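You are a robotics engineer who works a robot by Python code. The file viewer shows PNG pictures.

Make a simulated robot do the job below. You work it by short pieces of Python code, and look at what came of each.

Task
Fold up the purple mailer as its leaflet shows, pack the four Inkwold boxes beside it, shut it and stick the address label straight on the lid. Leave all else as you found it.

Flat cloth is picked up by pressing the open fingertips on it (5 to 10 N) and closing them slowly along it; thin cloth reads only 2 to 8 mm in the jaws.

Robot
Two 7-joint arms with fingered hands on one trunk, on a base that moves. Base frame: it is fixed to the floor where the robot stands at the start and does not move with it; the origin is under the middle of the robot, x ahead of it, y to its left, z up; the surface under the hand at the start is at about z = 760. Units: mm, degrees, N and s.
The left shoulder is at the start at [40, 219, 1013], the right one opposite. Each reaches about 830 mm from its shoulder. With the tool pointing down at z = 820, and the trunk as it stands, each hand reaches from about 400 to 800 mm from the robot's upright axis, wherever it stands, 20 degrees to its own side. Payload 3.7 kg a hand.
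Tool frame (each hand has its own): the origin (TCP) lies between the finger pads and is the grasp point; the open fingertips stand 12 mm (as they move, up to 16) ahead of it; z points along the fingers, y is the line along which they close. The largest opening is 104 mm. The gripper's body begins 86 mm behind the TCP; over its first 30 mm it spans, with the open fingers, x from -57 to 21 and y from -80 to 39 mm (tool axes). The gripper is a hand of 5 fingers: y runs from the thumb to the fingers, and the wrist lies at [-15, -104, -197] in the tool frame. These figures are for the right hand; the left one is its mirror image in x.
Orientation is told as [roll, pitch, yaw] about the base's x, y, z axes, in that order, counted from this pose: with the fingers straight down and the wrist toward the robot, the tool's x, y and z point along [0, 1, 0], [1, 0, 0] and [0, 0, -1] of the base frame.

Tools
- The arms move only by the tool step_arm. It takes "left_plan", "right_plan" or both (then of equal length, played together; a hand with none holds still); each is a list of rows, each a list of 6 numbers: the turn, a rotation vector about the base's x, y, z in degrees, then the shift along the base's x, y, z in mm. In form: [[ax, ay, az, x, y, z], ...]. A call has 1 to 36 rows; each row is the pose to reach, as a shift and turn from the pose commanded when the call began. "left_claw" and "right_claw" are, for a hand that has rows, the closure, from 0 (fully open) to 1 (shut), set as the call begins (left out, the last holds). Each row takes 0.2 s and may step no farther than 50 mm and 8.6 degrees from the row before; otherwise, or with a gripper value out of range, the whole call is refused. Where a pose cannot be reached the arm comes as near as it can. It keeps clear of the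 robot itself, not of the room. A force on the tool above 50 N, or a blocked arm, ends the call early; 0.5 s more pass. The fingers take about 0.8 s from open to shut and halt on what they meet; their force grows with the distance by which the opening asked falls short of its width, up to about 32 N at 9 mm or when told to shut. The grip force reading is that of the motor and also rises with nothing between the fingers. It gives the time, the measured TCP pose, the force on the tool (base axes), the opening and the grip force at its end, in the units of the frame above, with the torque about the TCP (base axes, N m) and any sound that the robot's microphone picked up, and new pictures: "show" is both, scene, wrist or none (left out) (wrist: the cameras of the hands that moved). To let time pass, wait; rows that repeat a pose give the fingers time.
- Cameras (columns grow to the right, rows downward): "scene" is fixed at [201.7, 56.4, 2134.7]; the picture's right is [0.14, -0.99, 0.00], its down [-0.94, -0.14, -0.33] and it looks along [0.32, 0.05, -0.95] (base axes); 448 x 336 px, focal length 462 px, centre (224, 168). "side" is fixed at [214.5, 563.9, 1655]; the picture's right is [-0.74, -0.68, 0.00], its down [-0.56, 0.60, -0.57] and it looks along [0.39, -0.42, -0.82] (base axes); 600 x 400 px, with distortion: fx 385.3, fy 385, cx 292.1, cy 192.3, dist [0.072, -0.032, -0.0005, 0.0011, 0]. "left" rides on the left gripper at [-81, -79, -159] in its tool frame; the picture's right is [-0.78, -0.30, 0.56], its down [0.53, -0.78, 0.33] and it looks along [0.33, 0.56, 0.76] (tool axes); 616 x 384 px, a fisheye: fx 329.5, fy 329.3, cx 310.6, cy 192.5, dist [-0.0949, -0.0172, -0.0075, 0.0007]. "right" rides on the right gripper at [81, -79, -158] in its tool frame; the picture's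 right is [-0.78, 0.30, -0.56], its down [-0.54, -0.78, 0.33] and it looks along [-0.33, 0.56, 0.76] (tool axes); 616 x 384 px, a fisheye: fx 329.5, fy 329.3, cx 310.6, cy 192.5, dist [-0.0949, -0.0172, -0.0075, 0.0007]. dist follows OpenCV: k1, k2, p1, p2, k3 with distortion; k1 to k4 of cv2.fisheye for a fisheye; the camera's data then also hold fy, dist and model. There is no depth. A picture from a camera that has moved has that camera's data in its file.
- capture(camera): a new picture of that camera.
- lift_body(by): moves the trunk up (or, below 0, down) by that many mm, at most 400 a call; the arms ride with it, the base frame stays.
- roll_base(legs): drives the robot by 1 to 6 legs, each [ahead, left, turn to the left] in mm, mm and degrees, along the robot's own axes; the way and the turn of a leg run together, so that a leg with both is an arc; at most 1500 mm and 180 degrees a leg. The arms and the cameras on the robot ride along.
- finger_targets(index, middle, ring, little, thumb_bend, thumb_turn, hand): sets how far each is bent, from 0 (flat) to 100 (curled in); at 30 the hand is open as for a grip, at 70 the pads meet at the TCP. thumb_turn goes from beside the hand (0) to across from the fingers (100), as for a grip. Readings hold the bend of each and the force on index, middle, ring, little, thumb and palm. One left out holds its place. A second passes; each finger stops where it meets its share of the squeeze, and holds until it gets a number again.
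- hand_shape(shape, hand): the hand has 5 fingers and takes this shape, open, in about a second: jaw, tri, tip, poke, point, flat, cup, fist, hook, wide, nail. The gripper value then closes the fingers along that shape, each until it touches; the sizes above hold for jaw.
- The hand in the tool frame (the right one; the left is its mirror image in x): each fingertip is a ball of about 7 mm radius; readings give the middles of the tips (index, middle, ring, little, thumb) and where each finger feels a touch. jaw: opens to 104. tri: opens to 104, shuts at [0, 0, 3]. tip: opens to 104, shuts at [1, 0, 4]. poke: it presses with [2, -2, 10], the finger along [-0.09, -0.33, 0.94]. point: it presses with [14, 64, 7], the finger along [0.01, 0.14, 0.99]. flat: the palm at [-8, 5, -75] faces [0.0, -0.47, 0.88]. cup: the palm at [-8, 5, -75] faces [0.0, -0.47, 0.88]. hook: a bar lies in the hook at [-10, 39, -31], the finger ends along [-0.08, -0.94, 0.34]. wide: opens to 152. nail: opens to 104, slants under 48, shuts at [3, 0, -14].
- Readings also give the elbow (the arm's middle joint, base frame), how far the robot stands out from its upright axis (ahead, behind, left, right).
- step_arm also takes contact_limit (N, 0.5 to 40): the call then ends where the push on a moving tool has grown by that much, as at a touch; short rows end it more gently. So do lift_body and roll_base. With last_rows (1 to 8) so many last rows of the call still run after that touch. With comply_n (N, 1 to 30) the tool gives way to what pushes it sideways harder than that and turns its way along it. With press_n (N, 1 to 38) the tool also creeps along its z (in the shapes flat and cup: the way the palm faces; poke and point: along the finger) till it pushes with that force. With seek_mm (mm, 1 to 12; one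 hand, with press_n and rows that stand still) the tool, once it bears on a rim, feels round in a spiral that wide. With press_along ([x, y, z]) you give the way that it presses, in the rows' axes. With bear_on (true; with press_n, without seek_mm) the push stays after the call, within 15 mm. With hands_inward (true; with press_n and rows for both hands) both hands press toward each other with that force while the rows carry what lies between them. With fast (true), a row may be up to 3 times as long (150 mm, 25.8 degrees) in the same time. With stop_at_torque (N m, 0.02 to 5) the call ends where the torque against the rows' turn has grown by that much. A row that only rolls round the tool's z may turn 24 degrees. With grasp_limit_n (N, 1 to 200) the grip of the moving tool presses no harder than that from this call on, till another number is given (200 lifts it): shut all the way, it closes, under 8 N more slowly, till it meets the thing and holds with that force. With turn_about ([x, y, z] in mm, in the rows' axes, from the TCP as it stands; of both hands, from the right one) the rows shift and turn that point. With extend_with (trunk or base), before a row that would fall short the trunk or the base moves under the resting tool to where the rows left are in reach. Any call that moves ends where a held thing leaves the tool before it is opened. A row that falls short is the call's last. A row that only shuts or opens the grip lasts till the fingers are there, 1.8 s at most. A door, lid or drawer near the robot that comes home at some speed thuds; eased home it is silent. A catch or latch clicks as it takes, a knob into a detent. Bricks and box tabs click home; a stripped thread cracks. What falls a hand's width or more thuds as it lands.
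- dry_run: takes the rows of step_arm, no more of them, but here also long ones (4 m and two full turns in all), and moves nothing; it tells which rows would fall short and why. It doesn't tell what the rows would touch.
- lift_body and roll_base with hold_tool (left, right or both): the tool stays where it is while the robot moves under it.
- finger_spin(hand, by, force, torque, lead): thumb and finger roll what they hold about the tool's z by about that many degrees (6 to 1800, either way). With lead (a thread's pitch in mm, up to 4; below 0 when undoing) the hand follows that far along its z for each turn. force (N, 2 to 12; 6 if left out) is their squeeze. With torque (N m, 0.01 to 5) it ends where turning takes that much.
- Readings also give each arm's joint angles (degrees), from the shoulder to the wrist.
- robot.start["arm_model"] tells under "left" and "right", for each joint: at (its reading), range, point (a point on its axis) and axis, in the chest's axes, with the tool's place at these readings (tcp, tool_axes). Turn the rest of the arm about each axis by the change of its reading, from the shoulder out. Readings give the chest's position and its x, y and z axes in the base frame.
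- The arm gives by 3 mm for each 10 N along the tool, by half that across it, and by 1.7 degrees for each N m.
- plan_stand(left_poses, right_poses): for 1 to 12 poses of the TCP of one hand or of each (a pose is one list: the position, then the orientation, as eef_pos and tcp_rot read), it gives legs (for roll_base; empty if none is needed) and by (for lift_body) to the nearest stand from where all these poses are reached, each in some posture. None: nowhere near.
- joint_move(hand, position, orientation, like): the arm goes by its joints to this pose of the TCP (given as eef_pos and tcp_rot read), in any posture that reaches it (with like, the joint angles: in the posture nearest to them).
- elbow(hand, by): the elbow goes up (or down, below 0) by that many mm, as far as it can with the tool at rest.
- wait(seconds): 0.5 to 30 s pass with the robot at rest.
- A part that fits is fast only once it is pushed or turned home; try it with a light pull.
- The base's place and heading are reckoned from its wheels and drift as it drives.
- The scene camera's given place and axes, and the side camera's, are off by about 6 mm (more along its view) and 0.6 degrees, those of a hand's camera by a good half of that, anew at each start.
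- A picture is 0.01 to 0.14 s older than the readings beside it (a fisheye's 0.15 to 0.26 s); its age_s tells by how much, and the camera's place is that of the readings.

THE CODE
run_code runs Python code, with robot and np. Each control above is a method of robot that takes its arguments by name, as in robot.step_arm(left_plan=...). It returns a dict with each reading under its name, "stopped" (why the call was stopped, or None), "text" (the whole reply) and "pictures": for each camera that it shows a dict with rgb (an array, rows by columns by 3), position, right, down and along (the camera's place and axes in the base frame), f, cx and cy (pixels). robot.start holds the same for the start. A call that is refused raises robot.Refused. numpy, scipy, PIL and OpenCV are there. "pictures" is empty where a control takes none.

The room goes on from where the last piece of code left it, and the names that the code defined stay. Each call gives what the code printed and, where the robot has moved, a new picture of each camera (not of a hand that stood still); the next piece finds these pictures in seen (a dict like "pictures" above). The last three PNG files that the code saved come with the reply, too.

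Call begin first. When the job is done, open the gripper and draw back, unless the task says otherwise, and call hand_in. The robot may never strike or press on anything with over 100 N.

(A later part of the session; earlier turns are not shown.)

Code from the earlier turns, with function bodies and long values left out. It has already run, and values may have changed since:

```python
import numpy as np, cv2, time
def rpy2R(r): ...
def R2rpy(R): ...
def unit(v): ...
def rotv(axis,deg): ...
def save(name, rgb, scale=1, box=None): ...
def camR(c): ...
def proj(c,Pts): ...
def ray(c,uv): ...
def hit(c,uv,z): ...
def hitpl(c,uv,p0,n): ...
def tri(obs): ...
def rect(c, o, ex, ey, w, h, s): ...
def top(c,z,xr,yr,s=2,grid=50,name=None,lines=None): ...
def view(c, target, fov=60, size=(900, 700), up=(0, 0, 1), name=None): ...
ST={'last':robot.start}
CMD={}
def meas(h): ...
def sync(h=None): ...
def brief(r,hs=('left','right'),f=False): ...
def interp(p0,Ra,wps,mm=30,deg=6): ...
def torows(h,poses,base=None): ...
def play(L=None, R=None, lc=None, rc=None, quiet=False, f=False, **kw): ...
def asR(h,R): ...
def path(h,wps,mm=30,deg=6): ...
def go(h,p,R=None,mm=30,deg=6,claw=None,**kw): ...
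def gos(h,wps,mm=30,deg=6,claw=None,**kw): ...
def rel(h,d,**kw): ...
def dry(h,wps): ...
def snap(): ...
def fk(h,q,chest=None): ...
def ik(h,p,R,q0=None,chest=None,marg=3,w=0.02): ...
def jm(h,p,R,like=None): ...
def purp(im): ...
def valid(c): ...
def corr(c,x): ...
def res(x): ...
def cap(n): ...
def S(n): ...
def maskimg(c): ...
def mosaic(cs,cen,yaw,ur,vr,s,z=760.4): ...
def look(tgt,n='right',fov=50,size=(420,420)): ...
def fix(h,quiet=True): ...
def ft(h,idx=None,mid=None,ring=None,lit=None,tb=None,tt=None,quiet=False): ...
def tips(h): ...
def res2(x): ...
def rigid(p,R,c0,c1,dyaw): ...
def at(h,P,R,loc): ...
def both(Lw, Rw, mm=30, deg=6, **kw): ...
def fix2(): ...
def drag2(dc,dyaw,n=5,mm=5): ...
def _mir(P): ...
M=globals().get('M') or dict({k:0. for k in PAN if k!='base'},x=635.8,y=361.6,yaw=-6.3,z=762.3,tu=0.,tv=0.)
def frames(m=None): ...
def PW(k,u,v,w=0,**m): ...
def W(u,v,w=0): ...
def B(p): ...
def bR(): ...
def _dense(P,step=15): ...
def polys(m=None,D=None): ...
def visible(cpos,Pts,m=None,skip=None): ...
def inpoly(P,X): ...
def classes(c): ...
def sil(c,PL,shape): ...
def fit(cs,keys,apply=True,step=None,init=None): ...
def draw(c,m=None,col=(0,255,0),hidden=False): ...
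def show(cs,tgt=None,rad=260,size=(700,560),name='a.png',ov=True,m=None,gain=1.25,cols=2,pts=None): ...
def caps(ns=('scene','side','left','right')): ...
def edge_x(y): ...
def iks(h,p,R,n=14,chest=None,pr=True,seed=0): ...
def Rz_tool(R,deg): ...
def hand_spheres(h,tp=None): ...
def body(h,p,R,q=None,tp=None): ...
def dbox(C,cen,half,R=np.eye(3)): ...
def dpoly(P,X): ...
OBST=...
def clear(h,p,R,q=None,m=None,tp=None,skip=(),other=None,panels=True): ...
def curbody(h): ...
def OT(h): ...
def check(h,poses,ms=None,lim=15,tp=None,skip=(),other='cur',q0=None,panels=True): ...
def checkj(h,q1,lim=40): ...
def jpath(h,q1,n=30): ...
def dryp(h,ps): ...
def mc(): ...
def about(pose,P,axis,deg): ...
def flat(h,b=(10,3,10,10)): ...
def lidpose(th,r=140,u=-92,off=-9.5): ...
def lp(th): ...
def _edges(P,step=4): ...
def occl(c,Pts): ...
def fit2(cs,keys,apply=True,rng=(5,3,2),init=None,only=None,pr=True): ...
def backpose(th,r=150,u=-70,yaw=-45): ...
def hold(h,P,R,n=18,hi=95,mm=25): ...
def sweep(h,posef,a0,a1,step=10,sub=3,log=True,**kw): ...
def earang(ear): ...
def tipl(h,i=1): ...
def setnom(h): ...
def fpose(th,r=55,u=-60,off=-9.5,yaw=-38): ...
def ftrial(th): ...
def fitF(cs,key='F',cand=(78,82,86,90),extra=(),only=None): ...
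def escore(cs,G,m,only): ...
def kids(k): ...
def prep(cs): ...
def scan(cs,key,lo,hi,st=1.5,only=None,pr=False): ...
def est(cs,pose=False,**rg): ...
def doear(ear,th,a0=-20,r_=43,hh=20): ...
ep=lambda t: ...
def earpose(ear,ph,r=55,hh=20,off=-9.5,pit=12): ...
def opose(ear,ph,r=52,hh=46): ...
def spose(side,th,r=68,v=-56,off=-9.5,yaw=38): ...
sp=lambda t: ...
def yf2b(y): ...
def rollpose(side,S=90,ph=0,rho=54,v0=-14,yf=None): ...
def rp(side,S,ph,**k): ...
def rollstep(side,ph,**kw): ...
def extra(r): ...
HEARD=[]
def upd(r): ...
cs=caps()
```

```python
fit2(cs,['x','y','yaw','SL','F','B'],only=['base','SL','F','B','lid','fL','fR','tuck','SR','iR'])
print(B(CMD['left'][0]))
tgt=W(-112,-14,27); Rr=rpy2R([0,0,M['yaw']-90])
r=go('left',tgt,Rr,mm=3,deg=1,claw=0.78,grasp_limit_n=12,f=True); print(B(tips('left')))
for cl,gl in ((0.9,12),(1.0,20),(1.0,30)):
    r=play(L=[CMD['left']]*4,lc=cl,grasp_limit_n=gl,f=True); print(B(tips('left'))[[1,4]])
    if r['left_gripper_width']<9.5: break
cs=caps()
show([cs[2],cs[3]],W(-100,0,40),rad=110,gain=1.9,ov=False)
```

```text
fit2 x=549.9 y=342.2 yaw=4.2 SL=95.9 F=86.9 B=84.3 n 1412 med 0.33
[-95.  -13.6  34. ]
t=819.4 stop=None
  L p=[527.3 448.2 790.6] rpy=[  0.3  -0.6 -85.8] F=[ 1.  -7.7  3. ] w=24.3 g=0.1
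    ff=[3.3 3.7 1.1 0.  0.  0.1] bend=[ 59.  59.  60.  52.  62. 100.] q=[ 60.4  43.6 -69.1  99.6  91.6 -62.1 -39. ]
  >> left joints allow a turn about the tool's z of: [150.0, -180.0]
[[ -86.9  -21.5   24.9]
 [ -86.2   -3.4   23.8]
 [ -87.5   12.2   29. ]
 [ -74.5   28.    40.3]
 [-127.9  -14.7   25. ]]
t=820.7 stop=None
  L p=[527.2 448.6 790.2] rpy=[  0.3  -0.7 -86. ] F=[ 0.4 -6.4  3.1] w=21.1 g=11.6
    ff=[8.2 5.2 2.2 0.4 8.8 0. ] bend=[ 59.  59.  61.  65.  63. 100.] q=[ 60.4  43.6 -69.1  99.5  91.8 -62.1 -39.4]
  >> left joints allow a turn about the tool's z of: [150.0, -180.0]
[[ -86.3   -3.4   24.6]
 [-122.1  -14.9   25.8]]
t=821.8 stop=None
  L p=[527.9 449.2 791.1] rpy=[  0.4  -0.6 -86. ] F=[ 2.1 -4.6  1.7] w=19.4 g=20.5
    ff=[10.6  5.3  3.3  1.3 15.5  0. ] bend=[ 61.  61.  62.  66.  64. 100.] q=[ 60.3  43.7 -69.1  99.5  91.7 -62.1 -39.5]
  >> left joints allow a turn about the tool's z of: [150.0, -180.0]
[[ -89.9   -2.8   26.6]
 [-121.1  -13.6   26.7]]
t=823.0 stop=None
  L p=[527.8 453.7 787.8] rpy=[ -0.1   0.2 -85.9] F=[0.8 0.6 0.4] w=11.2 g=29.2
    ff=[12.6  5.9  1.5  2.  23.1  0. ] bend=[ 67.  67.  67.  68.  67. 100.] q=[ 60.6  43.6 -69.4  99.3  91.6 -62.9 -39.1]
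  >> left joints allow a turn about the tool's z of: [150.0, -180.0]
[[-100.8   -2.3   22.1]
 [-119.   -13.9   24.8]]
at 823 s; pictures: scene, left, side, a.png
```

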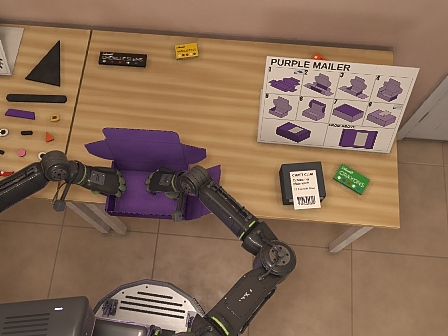

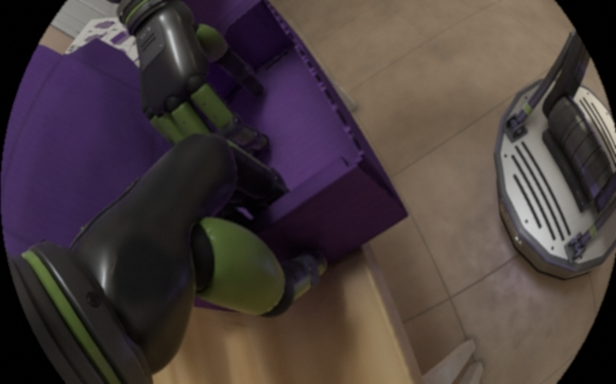

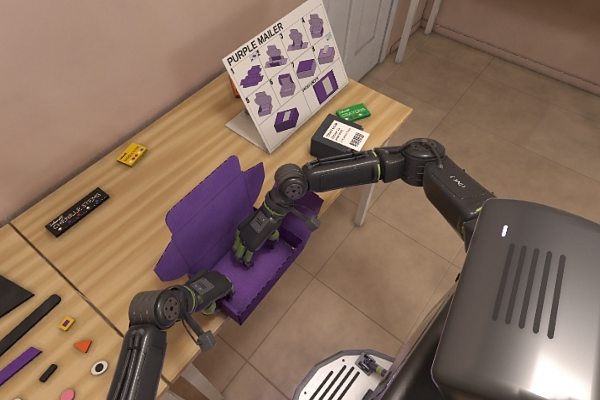

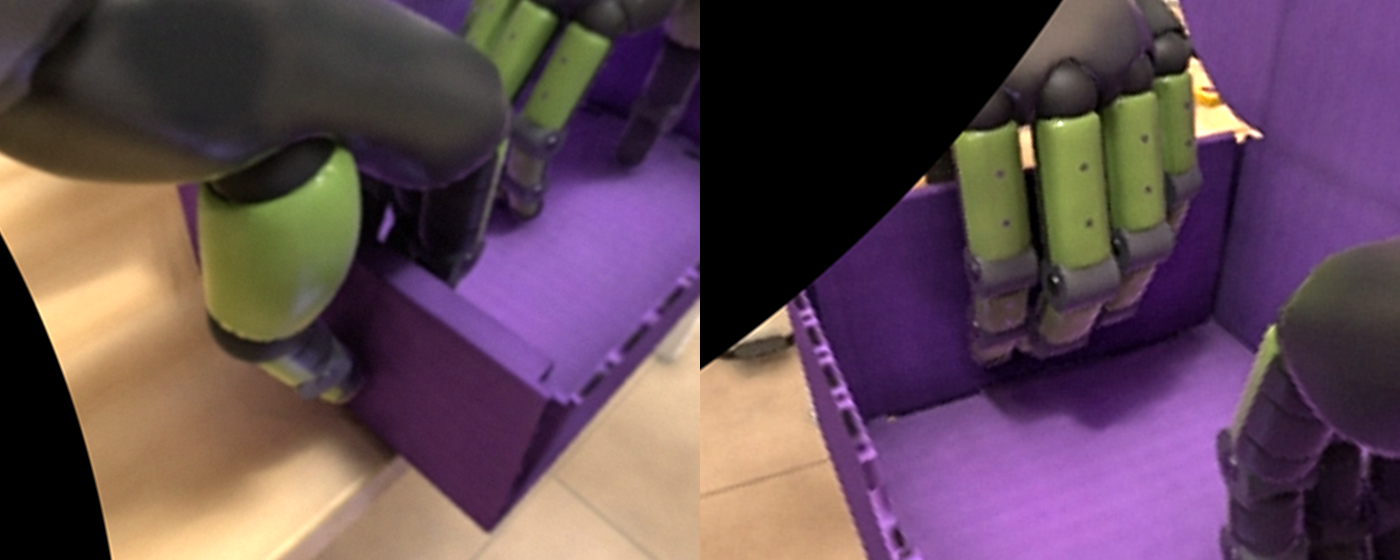

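```python
print(r['text'][-700:]); print(list(r.keys())[-8:])
r=play(L=[CMD['left']]*4,lc=0.7,f=True); print(B(tips('left'))[[1,4]])
r=upd(robot.wait(seconds=1))
cs=caps(); M.update(SL=90,tL=90,iL=90,y=339)
show([cs[2],cs[3]],W(-100,0,40),rad=110,gain=1.9,ov=False)
```

```text
, 49.0, 48.0, 48.0, 50.0, 100.0]
right_finger forces: [3.3, 0.9, 0.1, 0.0, 12.0, 0.0]
right_fingertips: [[6.6, 35.2, 4.4], [-10.8, 35.7, 2.8], [-27.6, 35.5, 0.7], [-42.6, 38.2, -12.0], [-0.5, -33.7, 3.5]]
right_touch: [[10.1, 36.9, 12.5], [-6.1, 33.8, 11.4], -, -, [3.4, -36.6, 11.6]]
right_joint angles: [65.6, 35.9, -77.6, 92.5, 89.1, -55.4, -32.0]
right_elbow: [363.8, -39.3, 985.4]
left joints allow a turn about the tool's z of: [150.0, -180.0]
trunk travel left (down, up): [-330.0, 141.0]
robot x, y, heading: [82.9, 351.9, -0.4]
stands out: [539.0, 385.0, 500.0, 460.0]
chest position: [81.2, 354.0, 1092.4]
chest axes: [[1.0, -0.0071, -0.0005], [0.0071, 1.0, -0.0007], [0.0005, 0.0007, 1.0]]
['right_elbow', "left joints allow a turn about the tool's z of", 'trunk travel left (down, up)', 'robot x, y, heading', 'stands out', 'chest position', 'chest axes', 'pictures']
  !! 824.7 ['heard: click, click, click, click']
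t=824.7 stop=None
  L p=[528.1 453.3 787.8] rpy=[  0.    0.2 -85.8] F=[ 0.4  0.5 -0.2] w=32.4 g=0.0
    ff=[0. 0. 0. 0. 0. 0.] bend=[ 58.  58.  58.  58.  57. 100.] q=[ 60.6  43.7 -69.4  99.4  91.4 -62.7 -38.9]
  heard: click, click, click, click
  >> left joints allow a turn about the tool's z of: [150.0, -180.0]
  >> heard: click, click, click, click
[[ -89.3   -2.4   21.2]
 [-135.8  -13.6   22.9]]
at 826 s; pictures: scene, left, side, a.png
```

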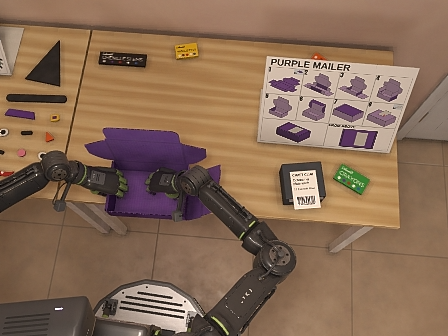

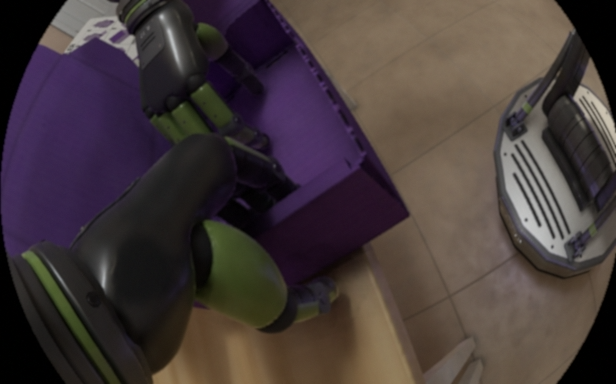

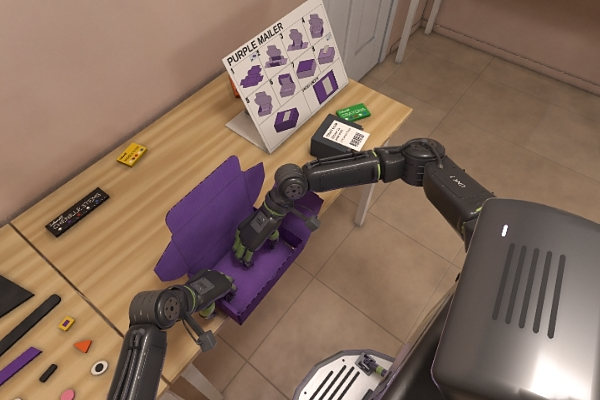

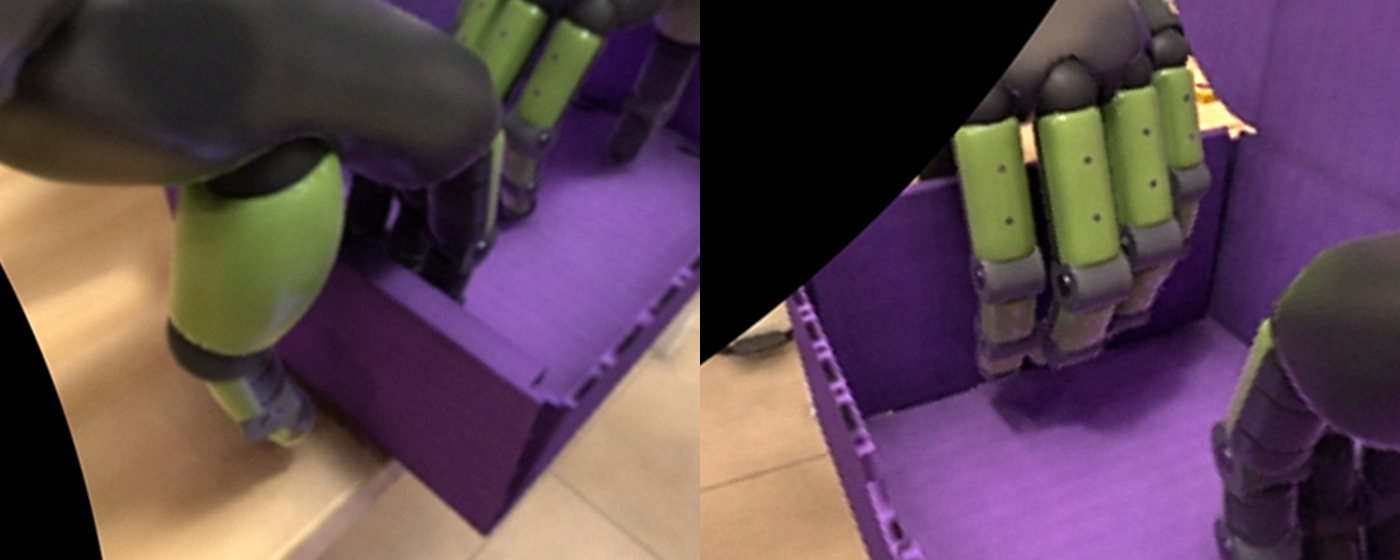

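```python
r=rel('left',[0,0,85],mm=12,quiet=True)
r=go('left',[470,620,930],[0,0,-62],quiet=True)
sync('right'); r=rel('right',[0,0,10],mm=3,quiet=True); r=gos('right',[(W(35,0,40),None),(W(35,-5,160),None),([450,60,960],[0,-3,62])],mm=20,f=True)
cs=caps(); fit(cs,['x','y','yaw'],step=(2,1)); est(cs,pose=True,B=(76,95),F=(78,95),SR=(45,60)); fit2(cs,['x','y','yaw','z','SL','B','F','eFR','eBR','fL','fR','lid'])
show([cs[1],cs[3],cs[2],cs[0]],W(0,0,50),rad=200,gain=1.5,size=(700,500))
```

```text
t=837.0 stop=None
  R p=[448.9  57.7 950.3] rpy=[ 0.3 -3.1 62.1] F=[-1.  -0.4 -0.4] w=56.4 g=0.1
    ff=[0.  0.  0.1 0.  0.  0. ] bend=[ 48.  48.  48.  48.  49. 100.] q=[ 71.5  86.9 -60.5 118.5 115.7 -66.  -33.4]
  >> right joints allow a turn about the tool's z of: [170.0, -160.0]
fit {'x': 549.9, 'y': 340, 'yaw': 4.5} 26951
fit2 x=550.2 y=339.7 yaw=4.4 B=84.3 F=87.1 SR=52.5 n 3297 med 0.39
fit2 x=550.8 y=340.2 yaw=4.4 z=761.1 SL=91.2 B=86.5 F=86.9 eFR=91.4 eBR=88.0 fL=8.5 fR=-0.2(?2) lid=-0.8 n 3293 med 0.28
at 837 s; pictures: scene, right, left, side, a.png
```

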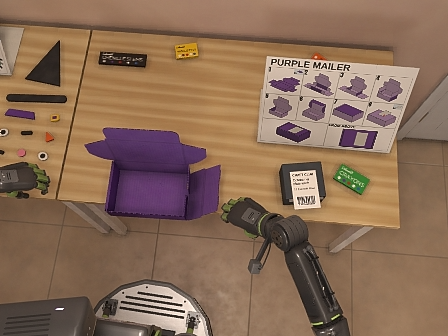

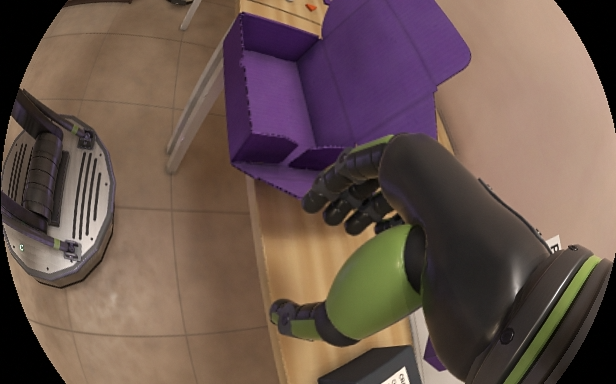

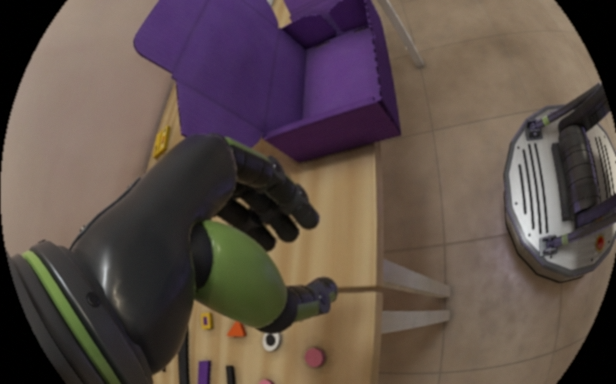

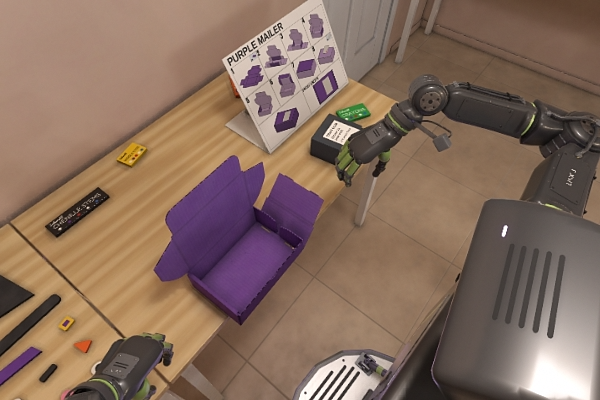

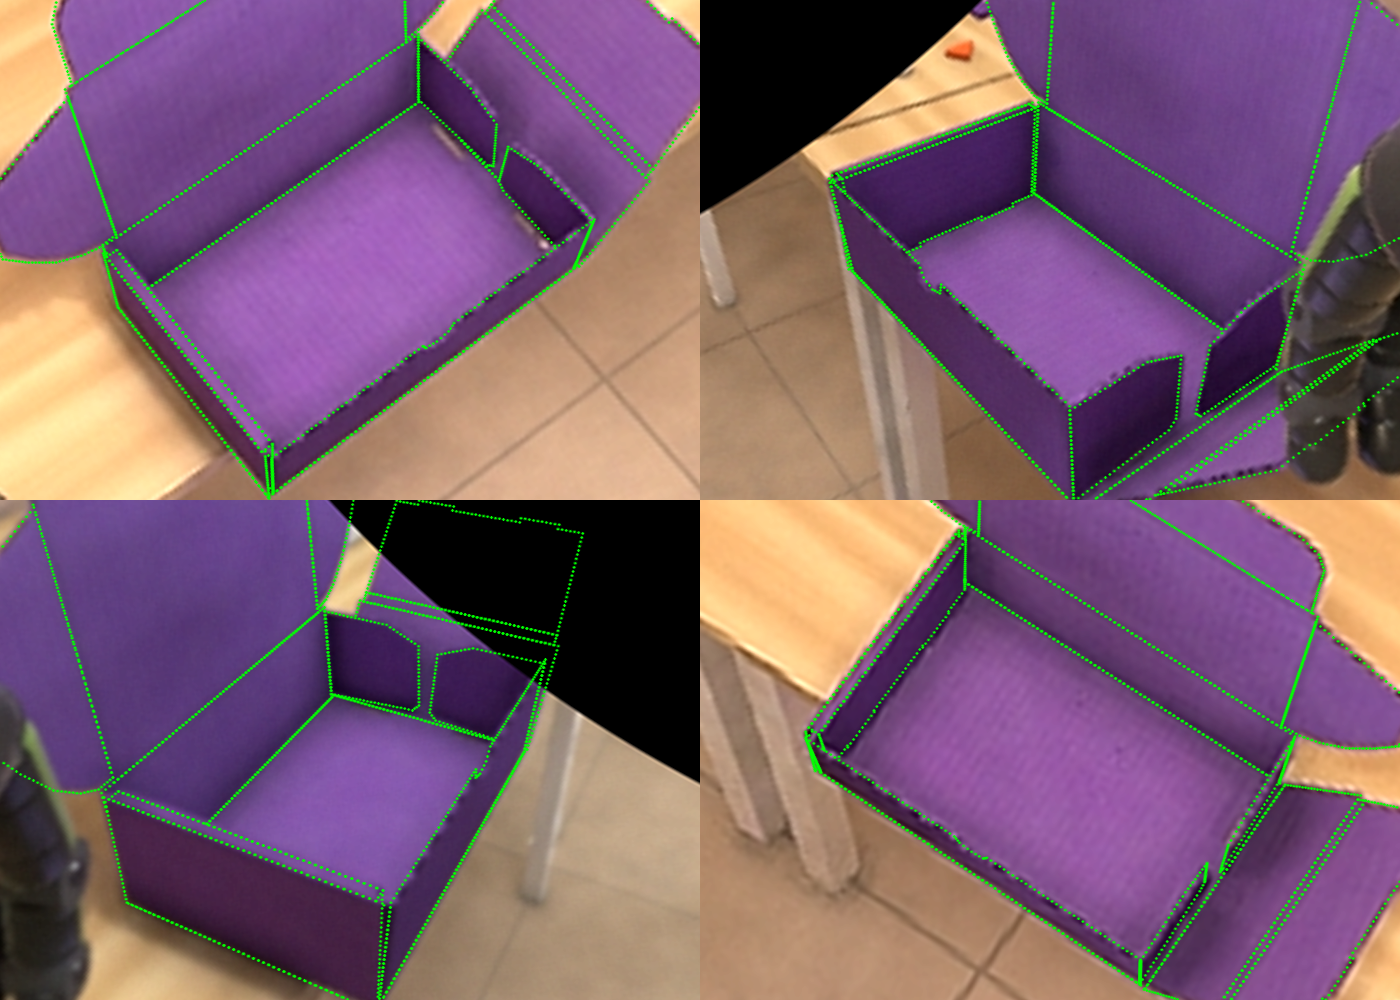

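```python
r=go('right',[560,-190,960],[0,0,10],quiet=True); fix('right'); upd(robot.wait(seconds=.5)); d1=cap('right')
r=go('right',[560,-20,940],[-10,5,-25],quiet=True); fix('right'); upd(robot.wait(seconds=.5)); d2=cap('right')
r=go('right',[450,60,960],[0,-3,62],quiet=True)
show([d1,d2,cap('side'),cap('scene')],[630,-120,810],rad=130,ov=False,size=(700,520),gain=1.3); DV=ST['V']
```

```text
at 848 s; pictures: scene, right, side, a.png
```

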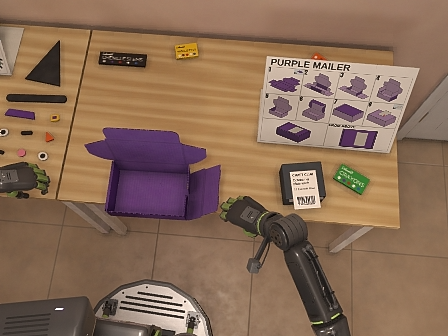

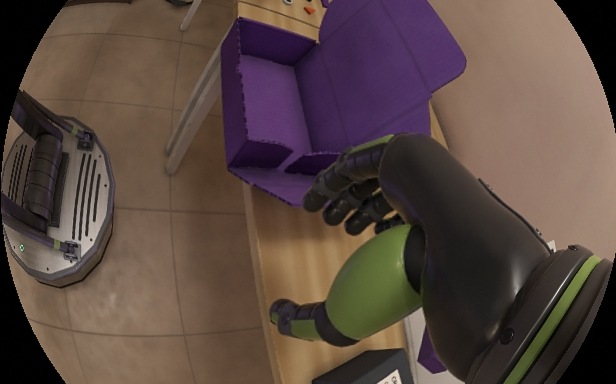

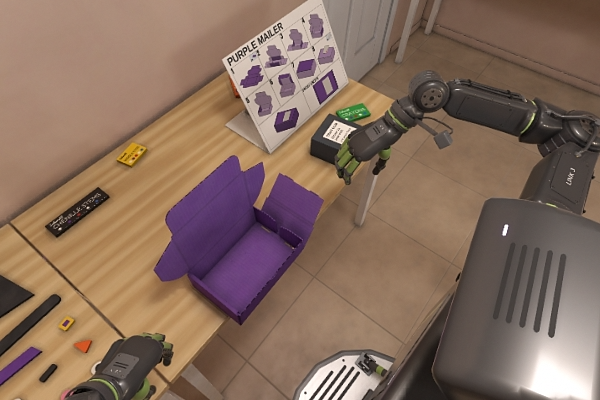

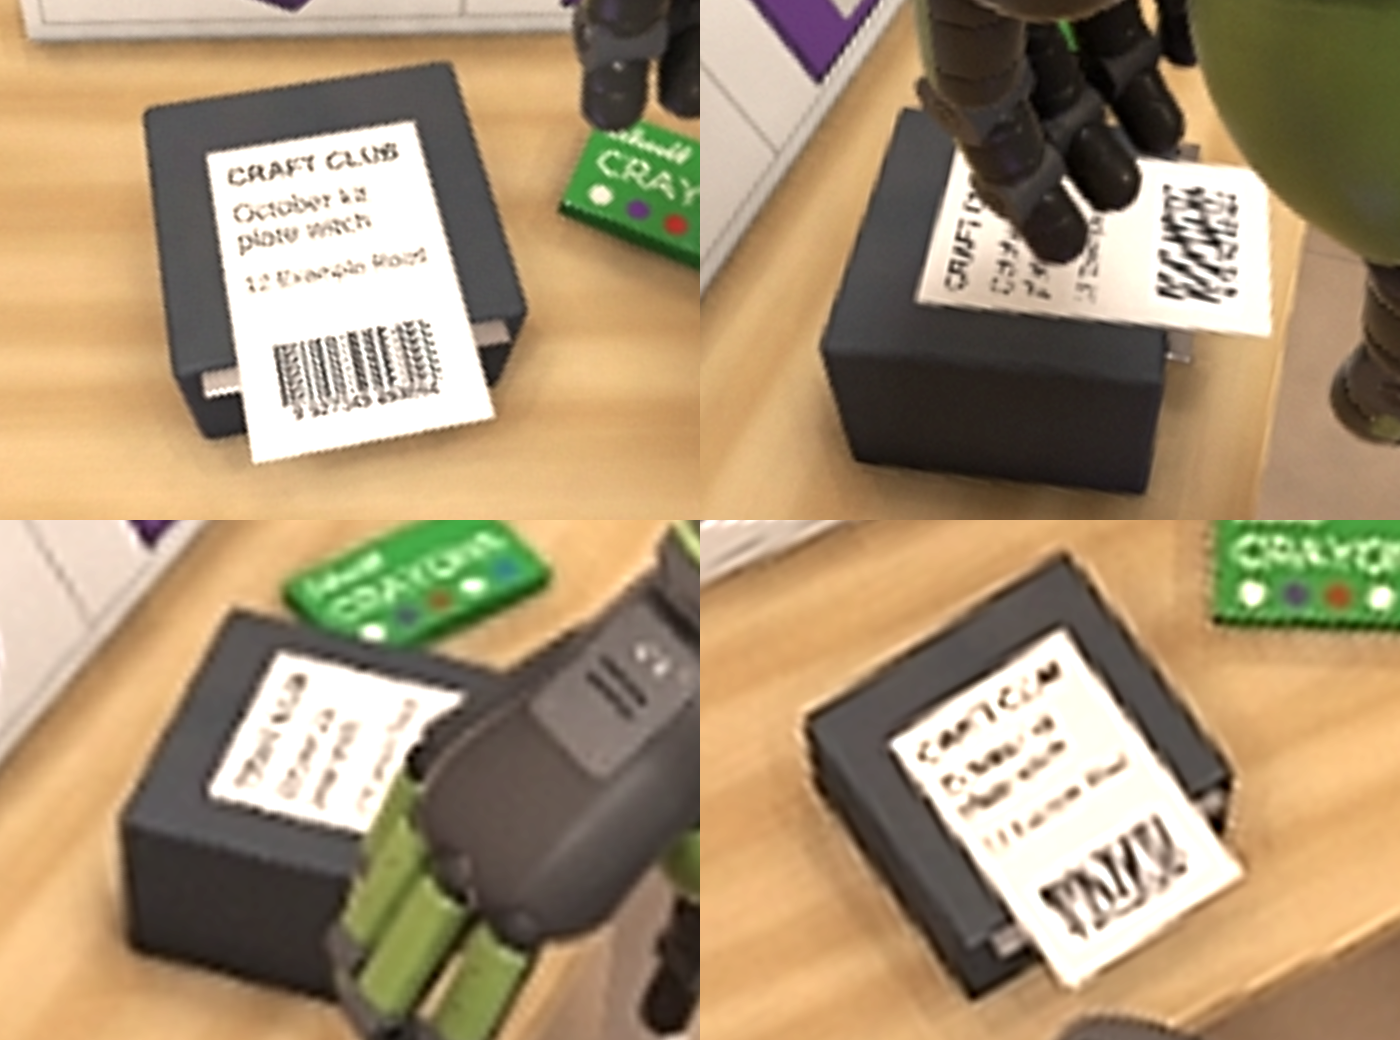

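```python
def T3(name,*pp):
    X,e=tri([(DV[i],(x-(700 if i%2 else 0),y-(520 if i>1 else 0))) for i,x,y in pp]); print(name,X,e); return X
LFL=T3('label far left',(0,206,154),(1,917,302),(2,209,796),(3,891,739))
LFR=T3('label far right',(0,414,121),(2,279,654),(3,1062,628))
LNL=T3('label near left',(0,252,464),(1,1270,337),(3,1067,992))
LNR=T3('label near right',(0,495,417),(1,1269,172),(3,1246,876))
T3('disp far left top',(0,144,110),(1,821,346),(2,121,821),(3,805,720)); T3('disp far right top',(0,452,62),(1,905,108),(2,236,609),(3,1060,553)); T3('near left top',(0,176,374),(1,1165,380),(3,960,945)); T3('near left bottom',(0,205,438),(1,1146,493),(3,975,999))
OBST['disp']=(np.array([633,-105,798.]),[72,63,38],rotv([0,0,1],13))
for i in range(2): ft('right',26,26,26,26,58,100,quiet=True)
setnom('right')
def rpR(S,ph,**k):
    p,R,y,pit=rollpose('R',S,ph,**k); dy=np.interp(S,[50,88],[-28,0]); tip=p+R@[0,y,3]
    if S<90: pit=np.interp(S,[50,90],[-44,-38])
    R=rpy2R([0,pit,M['yaw']+90+dy]); return tip-R@[0,y,3],R
pre=rpR(43,0)
ps=path('right',[(pre[0]+bR()@[25,-25,60],pre[1]),pre]); q=check('right',ps,lim=50)
Ss=np.arange(44,91,4.); q=check('right',[rpR(s,0) for s in Ss],ms=[dict(SR=max(s,53)) for s in Ss],q0=q,lim=50)
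phs=np.arange(0,150,10.); check('right',[rpR(90,s) for s in phs],ms=[dict(SR=90,tR=s/2,iR=s/2) for s in phs],q0=q,lim=50)
dryp('right',ps+[rpR(90,ph) for ph in (0,40,80,120,160)])
```

```text
label far left [658.1 -68.  835. ] [1.1 0.6 1.2 1.3]
label far right [ 675.5 -143.1  833.9] [0.7 0.7 0.6]
label near left [546.  -91.8 835.5] [0.2 0.6 0.8]
label near right [ 561.8 -167.5  834.5] [1.2 0.4 1. ]
disp far left top [678.6 -42.2 833.6] [0.5 0.6 0.9 0.6]
disp far right top [ 703.4 -156.1  833.3] [1.7 0.2 1.1 1.4]
near left top [574.5 -64.3 836.5] [1.4 1.3 2.2]
near left bottom [574.4 -65.4 764.1] [0.5 0.9 1.3]
right [26.0, 26.0, 26.0, 27.0, 58.0, 100.0] [[5.9, 64.0, 1.6], [-11.4, 66.1, 2.8], [-28.0, 65.2, -0.7], [-44.4, 60.5, -22.4], [0.8, -25.0, 3.0]]
right n=10 ikerr 0 (3, 'J5', 5) [  19.   63.  -33.   83.  153.  -58. -101.] table:16(tip4@9) disp:22(palm@9) iR:15(tip0@8)
right n=12 ikerr 0 (11, 'J5', 1) [ 48.  48. -47.  72. 137. -82. -87.] table:18(tip4@0) disp:24(palm@0) tR:47(tip0@2) iR:-1(tip0@3) fR:47(tip3@11)
right n=15 ikerr 0 (27, 'J5', 0) [ 62.  41. -67.  90. 101. -70. -55.] table:29(tip4@8) disp:39(wrist@8) base:30(tip4@8) F:49(tip0@14) B:41(tip3@14) eFR:6(tip4@14) eBR:15(tip4@8) SR:0(tip4@11) tR:14(th@14) iR:0(tip1@0) lid:41(f3@14) fR:41(palm@14)
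every row is in reach
at 851 s; pictures: scene, right, side
```

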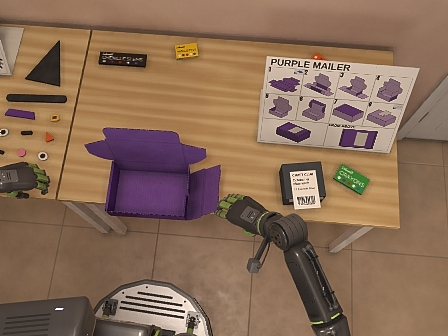

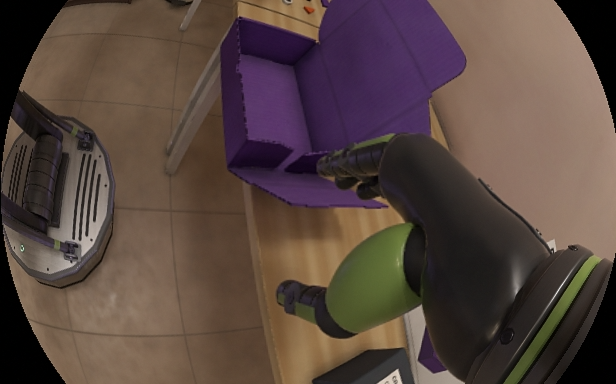

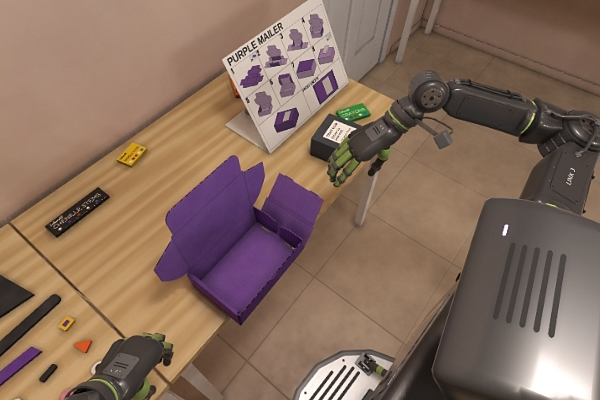

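```python
r=go('left',CMD['left'][0],claw=0.45,quiet=True); setnom('left')
r=hold('left',W(-42,0,12),[0,0,-74],n=18,hi=120)
cs=caps(); fit2(cs,['x','y','yaw','B','F','SR'])
pre=rpR(43,0,v0=-25)
ps=path('right',[(pre[0]+bR()@[15,-35,70],pre[1]),pre],mm=20); check('right',ps,lim=40)
r=play(R=ps,quiet=True); r=fix('right'); brief(r,['right'],True)
r=sweep('right',lambda s: rpR(s,0,v0=np.interp(s,[50,90],[-25,-14])),43,90,step=15,sub=5)
r=sweep('right',lambda ph: rpR(90,ph),0,80,step=10,sub=3); print(B(tips('right'))[[1,4]])
cs=caps(); M.update(SR=91,tR=45,iR=33); fit2(cs,['SR','tR','iR','F','B'])
show([cs[2],cs[3]],W(100,0,60),rad=120,gain=1.7)
```

```text
left [48.0, 48.0, 48.0, 48.0, 50.0, 100.0] [[-6.2, 34.8, 3.7], [10.8, 35.0, 4.7], [26.3, 36.2, 0.1], [42.4, 37.8, -11.7], [-0.4, -35.8, 3.3]]
left n=16 ikerr 0 (26, 'J4', 0) [ 63.  34. -74.  96.  79. -57. -17.] table:10(tip1@15) base:10(tip1@15) eFL:12(th@15) tL:6(th@15) iL:5(th@15)
t=859.6 stop=stopped in row 6 (left hand): the force on the tool changed by as much as was asked; the commanded pose now lies on the row's line, as far along as the tool got
  L p=[547.  382.6 775.1] rpy=[ -0.2  -0.2 -74.1] F=[-0.6  0.3  0.2] w=55.5 g=0.1
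  >> left joints allow a turn about the tool's z of: [150.0, -180.0]
  >> stopped in row 6 (left hand): the force on the tool changed by as much as was asked; the commanded pose now lies on the row's line, as far along as the tool got
t=861.5 stop=None
  L p=[547.1 383.  773.2] rpy=[  0.3  -0.2 -74.1] F=[-2.   1.7 17.5] w=56.9 g=0.1
    ff=[ 0.6  6.   0.   0.  11.   0. ] bend=[ 48.  49.  48.  48.  48. 100.] q=[ 62.3  34.1 -74.3  96.6  77.9 -56.  -17.9]
  >> left joints allow a turn about the tool's z of: [150.0, -110.0]
[[ -6.7   1.    6.2]
 [-11.   17.1   7.7]
 [-12.8  32.6  11.1]
 [-14.5  48.6  23. ]
 [-79.6  -8.2   7.8]]
fit2 x=551.1 y=340.1 yaw=4.4 B=86.5 F=87.2 SR=51.5 n 2473 med 0.32
right n=11 ikerr 0 (3, 'J5', 4) [ 13.  62. -25.  85. 149. -59. -98.] table:19(tip4@10) disp:29(palm@10) iR:7(tip0@8)
t=867.2 stop=None
  R p=[524.7  72.2 803.5] rpy=[  0.1 -43.9  66.1] F=[-0.1  0.1 -0.4] w=73.8 g=0.1
    ff=[0. 0. 0. 0. 0. 0.] bend=[ 26.  26.  26.  26.  58. 100.] q=[  6.6  40.5   5.4  85.  118.3 -75.3 -81. ]
  >> right joints allow a turn about the tool's z of: [50.0, -120.0]
59 F [-0.2  0.  -0.1] ff [0.1 0.1 0.  0.  0.1 0.1] oF [ 1.1  0.6 17.3] []
74 F [ 0.2  0.2 -0.8] ff [0.3 0.  0.1 0.  0.  0. ] oF [ 0.7  0.2 18.3] []
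90 F [ 0.6 -0.3  0.3] ff [0.  0.5 0.  0.  0.  0.1] oF [ 2.   0.4 17.3] []
10 F [ 0.6 -0.  -0.4] ff [0.  0.5 0.1 0.  0.  0. ] oF [ 1.9  0.8 18.1] []
20 F [ 1.6 -0.1 -0.5] ff [0.  1.2 0.  0.  0.1 0. ] oF [ 2.5  0.9 17.5] []
30 F [ 2.1 -0.5  1. ] ff [0.1 1.7 0.  0.  0.  0. ] oF [ 2.   0.  18.5] []
40 F [ 1.7 -0.7  1.4] ff [0.1 2.1 0.1 0.  0.  0. ] oF [ 1.2 -0.8 16.8] []
50 F [ 1.1 -0.5  1.7] ff [0.  2.2 0.  0.1 0.  0. ] oF [ 1.8  0.6 17.7] []
60 F [-0.1 -0.1  1.7] ff [0.1 1.9 0.  0.1 0.  0. ] oF [ 1.8  1.8 18.1] []
70 F [1.4 0.2 2.1] ff [0.  2.1 0.1 0.  0.1 0. ] oF [ 3.   0.3 16.9] []
80 F [ 1.8 -0.   1.8] ff [0.  2.  0.  0.1 0.  0. ] oF [ 1.7  1.1 18.3] []
[[ 57.8  -1.2  99.8]
 [126.4 -12.9  36.6]]
fit2 SR=93.6 tR=48.2(?8) iR=22.1(?9) F=86.2 B=86.7 n 1887 med 0.47
at 882 s; pictures: scene, right, left, side, a.png
```

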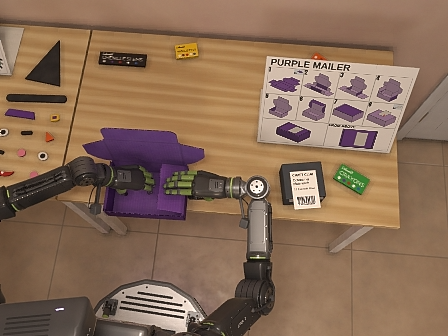

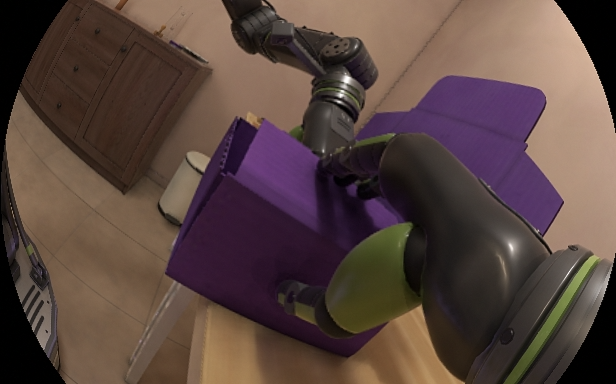

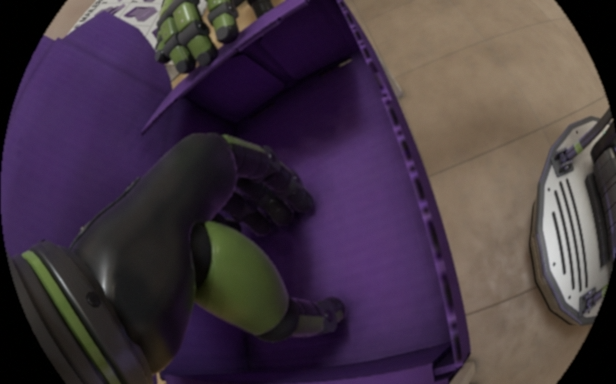

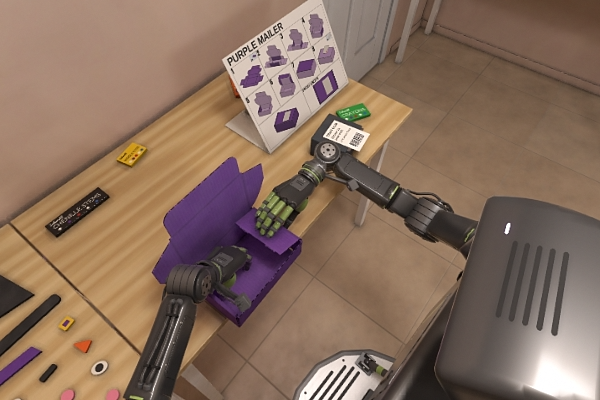

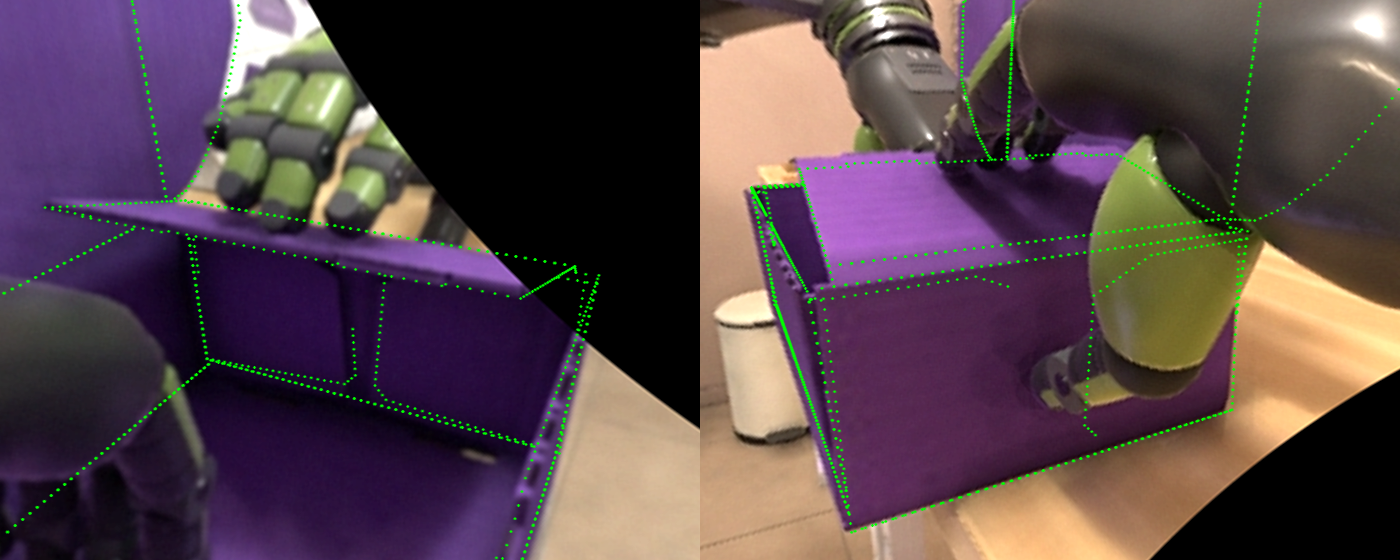

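```python
M.update(SR=90)
for ph in (88,96,104,112,120,128,136,144,152,158):
    r=rollstep('R',ph)
    if max(r['right_finger forces'])>8: break
cs=caps(); M.update(SR=90,tR=85,iR=68)
show([cs[2],cs[3]],W(100,0,40),rad=110,gain=1.9,ov=False); print(r['right_joint angles'])
```

```text
88 b=29 [ 29.  28.  29.  31.  58. 100.] ff [0.  1.8 0.  0.1 0.  0. ] F [-0.7 -0.   2.3] mid [54.4  0.1 90.9] th [125.1 -12.1  40.2] None []
96 b=33 [ 35.  35.  33.  31.  52. 100.] ff [0.2 1.2 0.  0.1 0.1 0.1] F [1.  0.  1.3] mid [56.9 -0.2 78.8] th [125.  -12.5  41.9] None []
104 b=36 [ 39.  39.  36.  31.  50. 100.] ff [0.2 1.1 0.1 0.1 0.  0. ] F [-0.8  0.3  1.2] mid [59.8 -2.3 70.3] th [125.2 -13.1  42.2] None []
112 b=39 [ 39.  33.  39.  31.  50. 100.] ff [1.1 0.  0.  0.  0.  0.1] F [-0.3  0.1  0.4] mid [50.2 -1.8 68.5] th [126.1 -12.8  43. ] None []
120 b=42 [ 42.  35.  42.  31.  51. 100.] ff [1.3 0.  0.  0.  0.  0. ] F [-0.  -0.5  1.1] mid [51.4 -2.  59.9] th [126.5 -13.2  43.4] None []
128 b=46 [ 45.  46.  45.  31.  51. 100.] ff [0.1 1.6 0.1 0.  0.  0.1] F [-1.4  0.5  0.7] mid [63.9 -0.3 52.4] th [126.4 -12.   41.8] None []
136 b=50 [ 50.  46.  50.  31.  53. 100.] ff [1.5 0.1 0.  0.  0.1 0.1] F [-0.6 -0.1  0.9] mid [62.9 -2.3 48.3] th [126.7 -12.3  40. ] None []
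144 b=54 [ 53.  55.  54.  31.  54. 100.] ff [0.1 2.2 0.1 0.  0.  0.1] F [-3.3  0.3  1. ] mid [73.9 -1.5 40.9] th [125.  -13.6  37.5] None []
152 b=59 [ 58.  58.  59.  31.  57. 100.] ff [1.7 0.1 0.  0.1 0.  0. ] F [-1.1  0.4  1.2] mid [76.2 -0.9 38.2] th [125.6 -12.5  36.3] None []
158 b=62 [ 63.  60.  62.  31.  57. 100.] ff [2.1 0.  0.  0.  0.  0. ] F [-2.5 -0.2  0.2] mid [78.9 -1.5 35.5] th [124.8 -13.3  34.8] None []
[45.3, 29.7, -38.2, 90.0, 81.8, -88.3, -54.5]
at 906 s; pictures: scene, right, side, a.png
```

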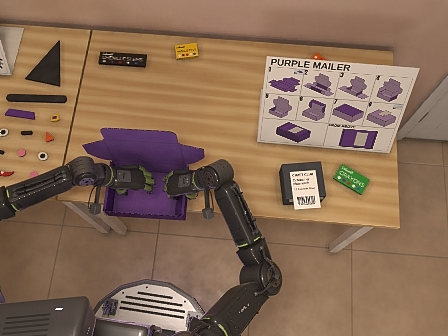

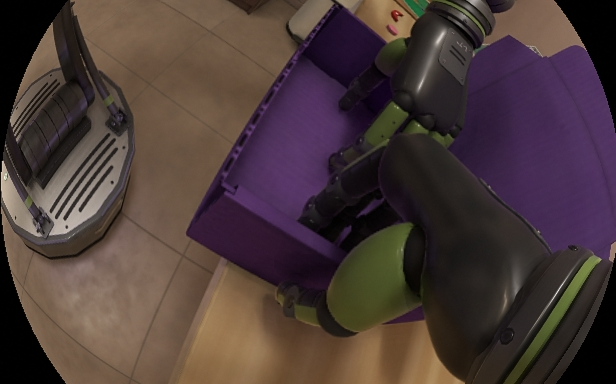

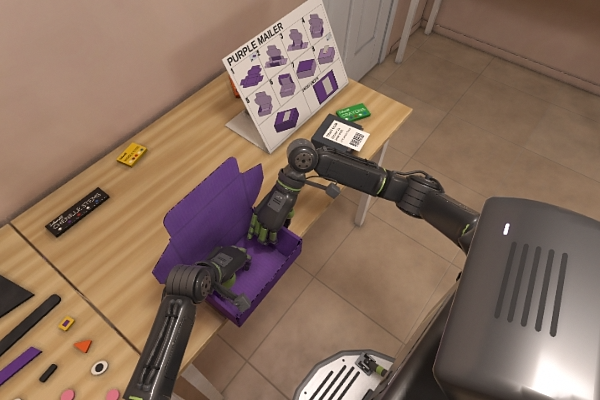

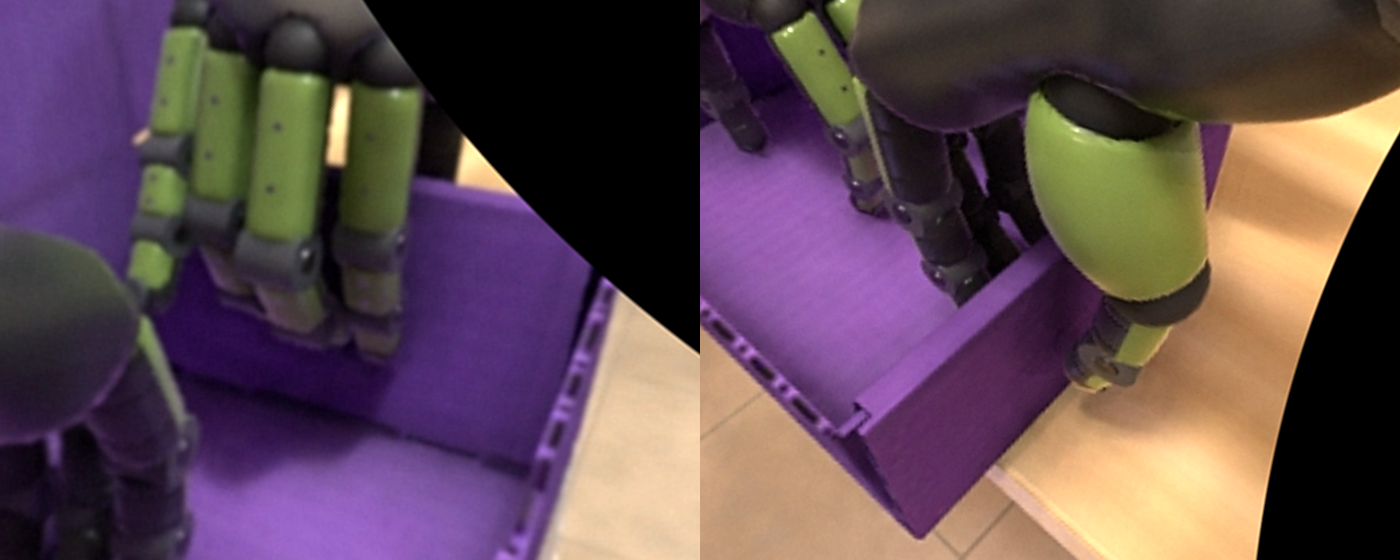

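```python
Rr=rpy2R([0,0,M['yaw']+90])
for cl,u,w,gl in ((0.70,102,25,12),(0.8,106,24,12),(0.9,108,24,14),(1.0,109,24,22),(1.0,111,24,30),(1.0,112,24,32)):
    r=gos('right',[(W(u,-14,w),Rr)]*3,mm=3,deg=1,claw=cl,grasp_limit_n=gl,f=True); print(B(tips('right'))[[1,4]])
    if r['right_gripper_width']<12.5: break
r=upd(robot.wait(seconds=1)); brief(r,['right'],True)
cs=caps()
show([cs[2],cs[3]],W(100,0,40),rad=110,gain=1.9,ov=False)
```

```text
t=908.4 stop=None
  R p=[546.2 238.5 788.7] rpy=[-0.2  0.1 94.2] F=[0.3 0.4 1.5] w=31.1 g=0.0
    ff=[0.7 0.8 0.  0.  0.  0. ] bend=[ 57.  58.  58.  58.  57. 100.] q=[ 44.8  29.4 -39.3  89.5  80.1 -87.8 -54.7]
  >> right joints allow a turn about the tool's z of: [140.0, -130.0]
[[ 78.   -2.2  22. ]
 [124.9 -13.4  23.4]]
t=909.6 stop=None
  R p=[545.8 236.  787. ] rpy=[-0.1  0.  94.3] F=[-0.9  3.6  0.5] w=24.7 g=12.3
    ff=[6.9 2.9 1.  0.1 7.4 0. ] bend=[ 60.  60.  60.  64.  61. 100.] q=[ 44.7  29.7 -39.2  89.3  80.5 -87.8 -55.2]
  >> right joints allow a turn about the tool's z of: [140.0, -130.0]
[[ 82.1  -1.8  20.3]
 [119.2 -14.2  22.5]]
t=910.3 stop=None
  R p=[546.8 235.1 786.6] rpy=[-0.2 -0.2 94.5] F=[0.  6.  0.7] w=24.6 g=13.7
    ff=[8.8 3.6 2.1 0.5 9.2 0. ] bend=[ 59.  60.  61.  64.  61. 100.] q=[ 44.6  29.8 -39.1  89.2  80.6 -87.8 -55.6]
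  >> right joints allow a turn about the tool's z of: [140.0, -130.0]
[[ 83.   -0.9  20. ]
 [119.7 -13.3  21.1]]
t=911.4 stop=None
  R p=[547.3 232.8 786. ] rpy=[-0.1 -0.2 94.3] F=[ 0.1  3.2 -0.4] w=20.0 g=22.3
    ff=[11.1  4.1  1.   1.  14.7  0. ] bend=[ 63.  63.  63.  67.  63. 100.] q=[ 44.6  29.9 -39.   89.1  80.6 -88.  -55.7]
  >> right joints allow a turn about the tool's z of: [140.0, -130.0]
[[ 89.8  -0.6  20.6]
 [118.9 -13.3  22.8]]
t=912.7 stop=None
  R p=[546.4 229.6 786.4] rpy=[ 0.   0.  94.4] F=[-3.3  0.3  0.3] w=11.5 g=29.8
    ff=[16.3  6.5  1.6  0.5 23.1  0.1] bend=[ 68.  67.  67.  68.  66. 100.] q=[ 44.5  30.2 -38.9  89.   80.8 -88.1 -56.1]
  >> right joints allow a turn about the tool's z of: [140.0, -130.0]
[[ 97.6  -1.2  21. ]
 [117.  -11.8  23.8]]
t=913.7 stop=None
  R p=[546.4 229.9 785.3] rpy=[ 0.   0.  94.5] F=[-1.8  1.   0.9] w=10.7 g=30.2
    ff=[14.6  5.8  1.8  1.8 23.1  0.1] bend=[ 68.  67.  67.  68.  66. 100.] q=[ 44.6  30.2 -38.9  88.9  80.8 -88.1 -56.1]
at 914 s; pictures: scene, right, side, a.png
```

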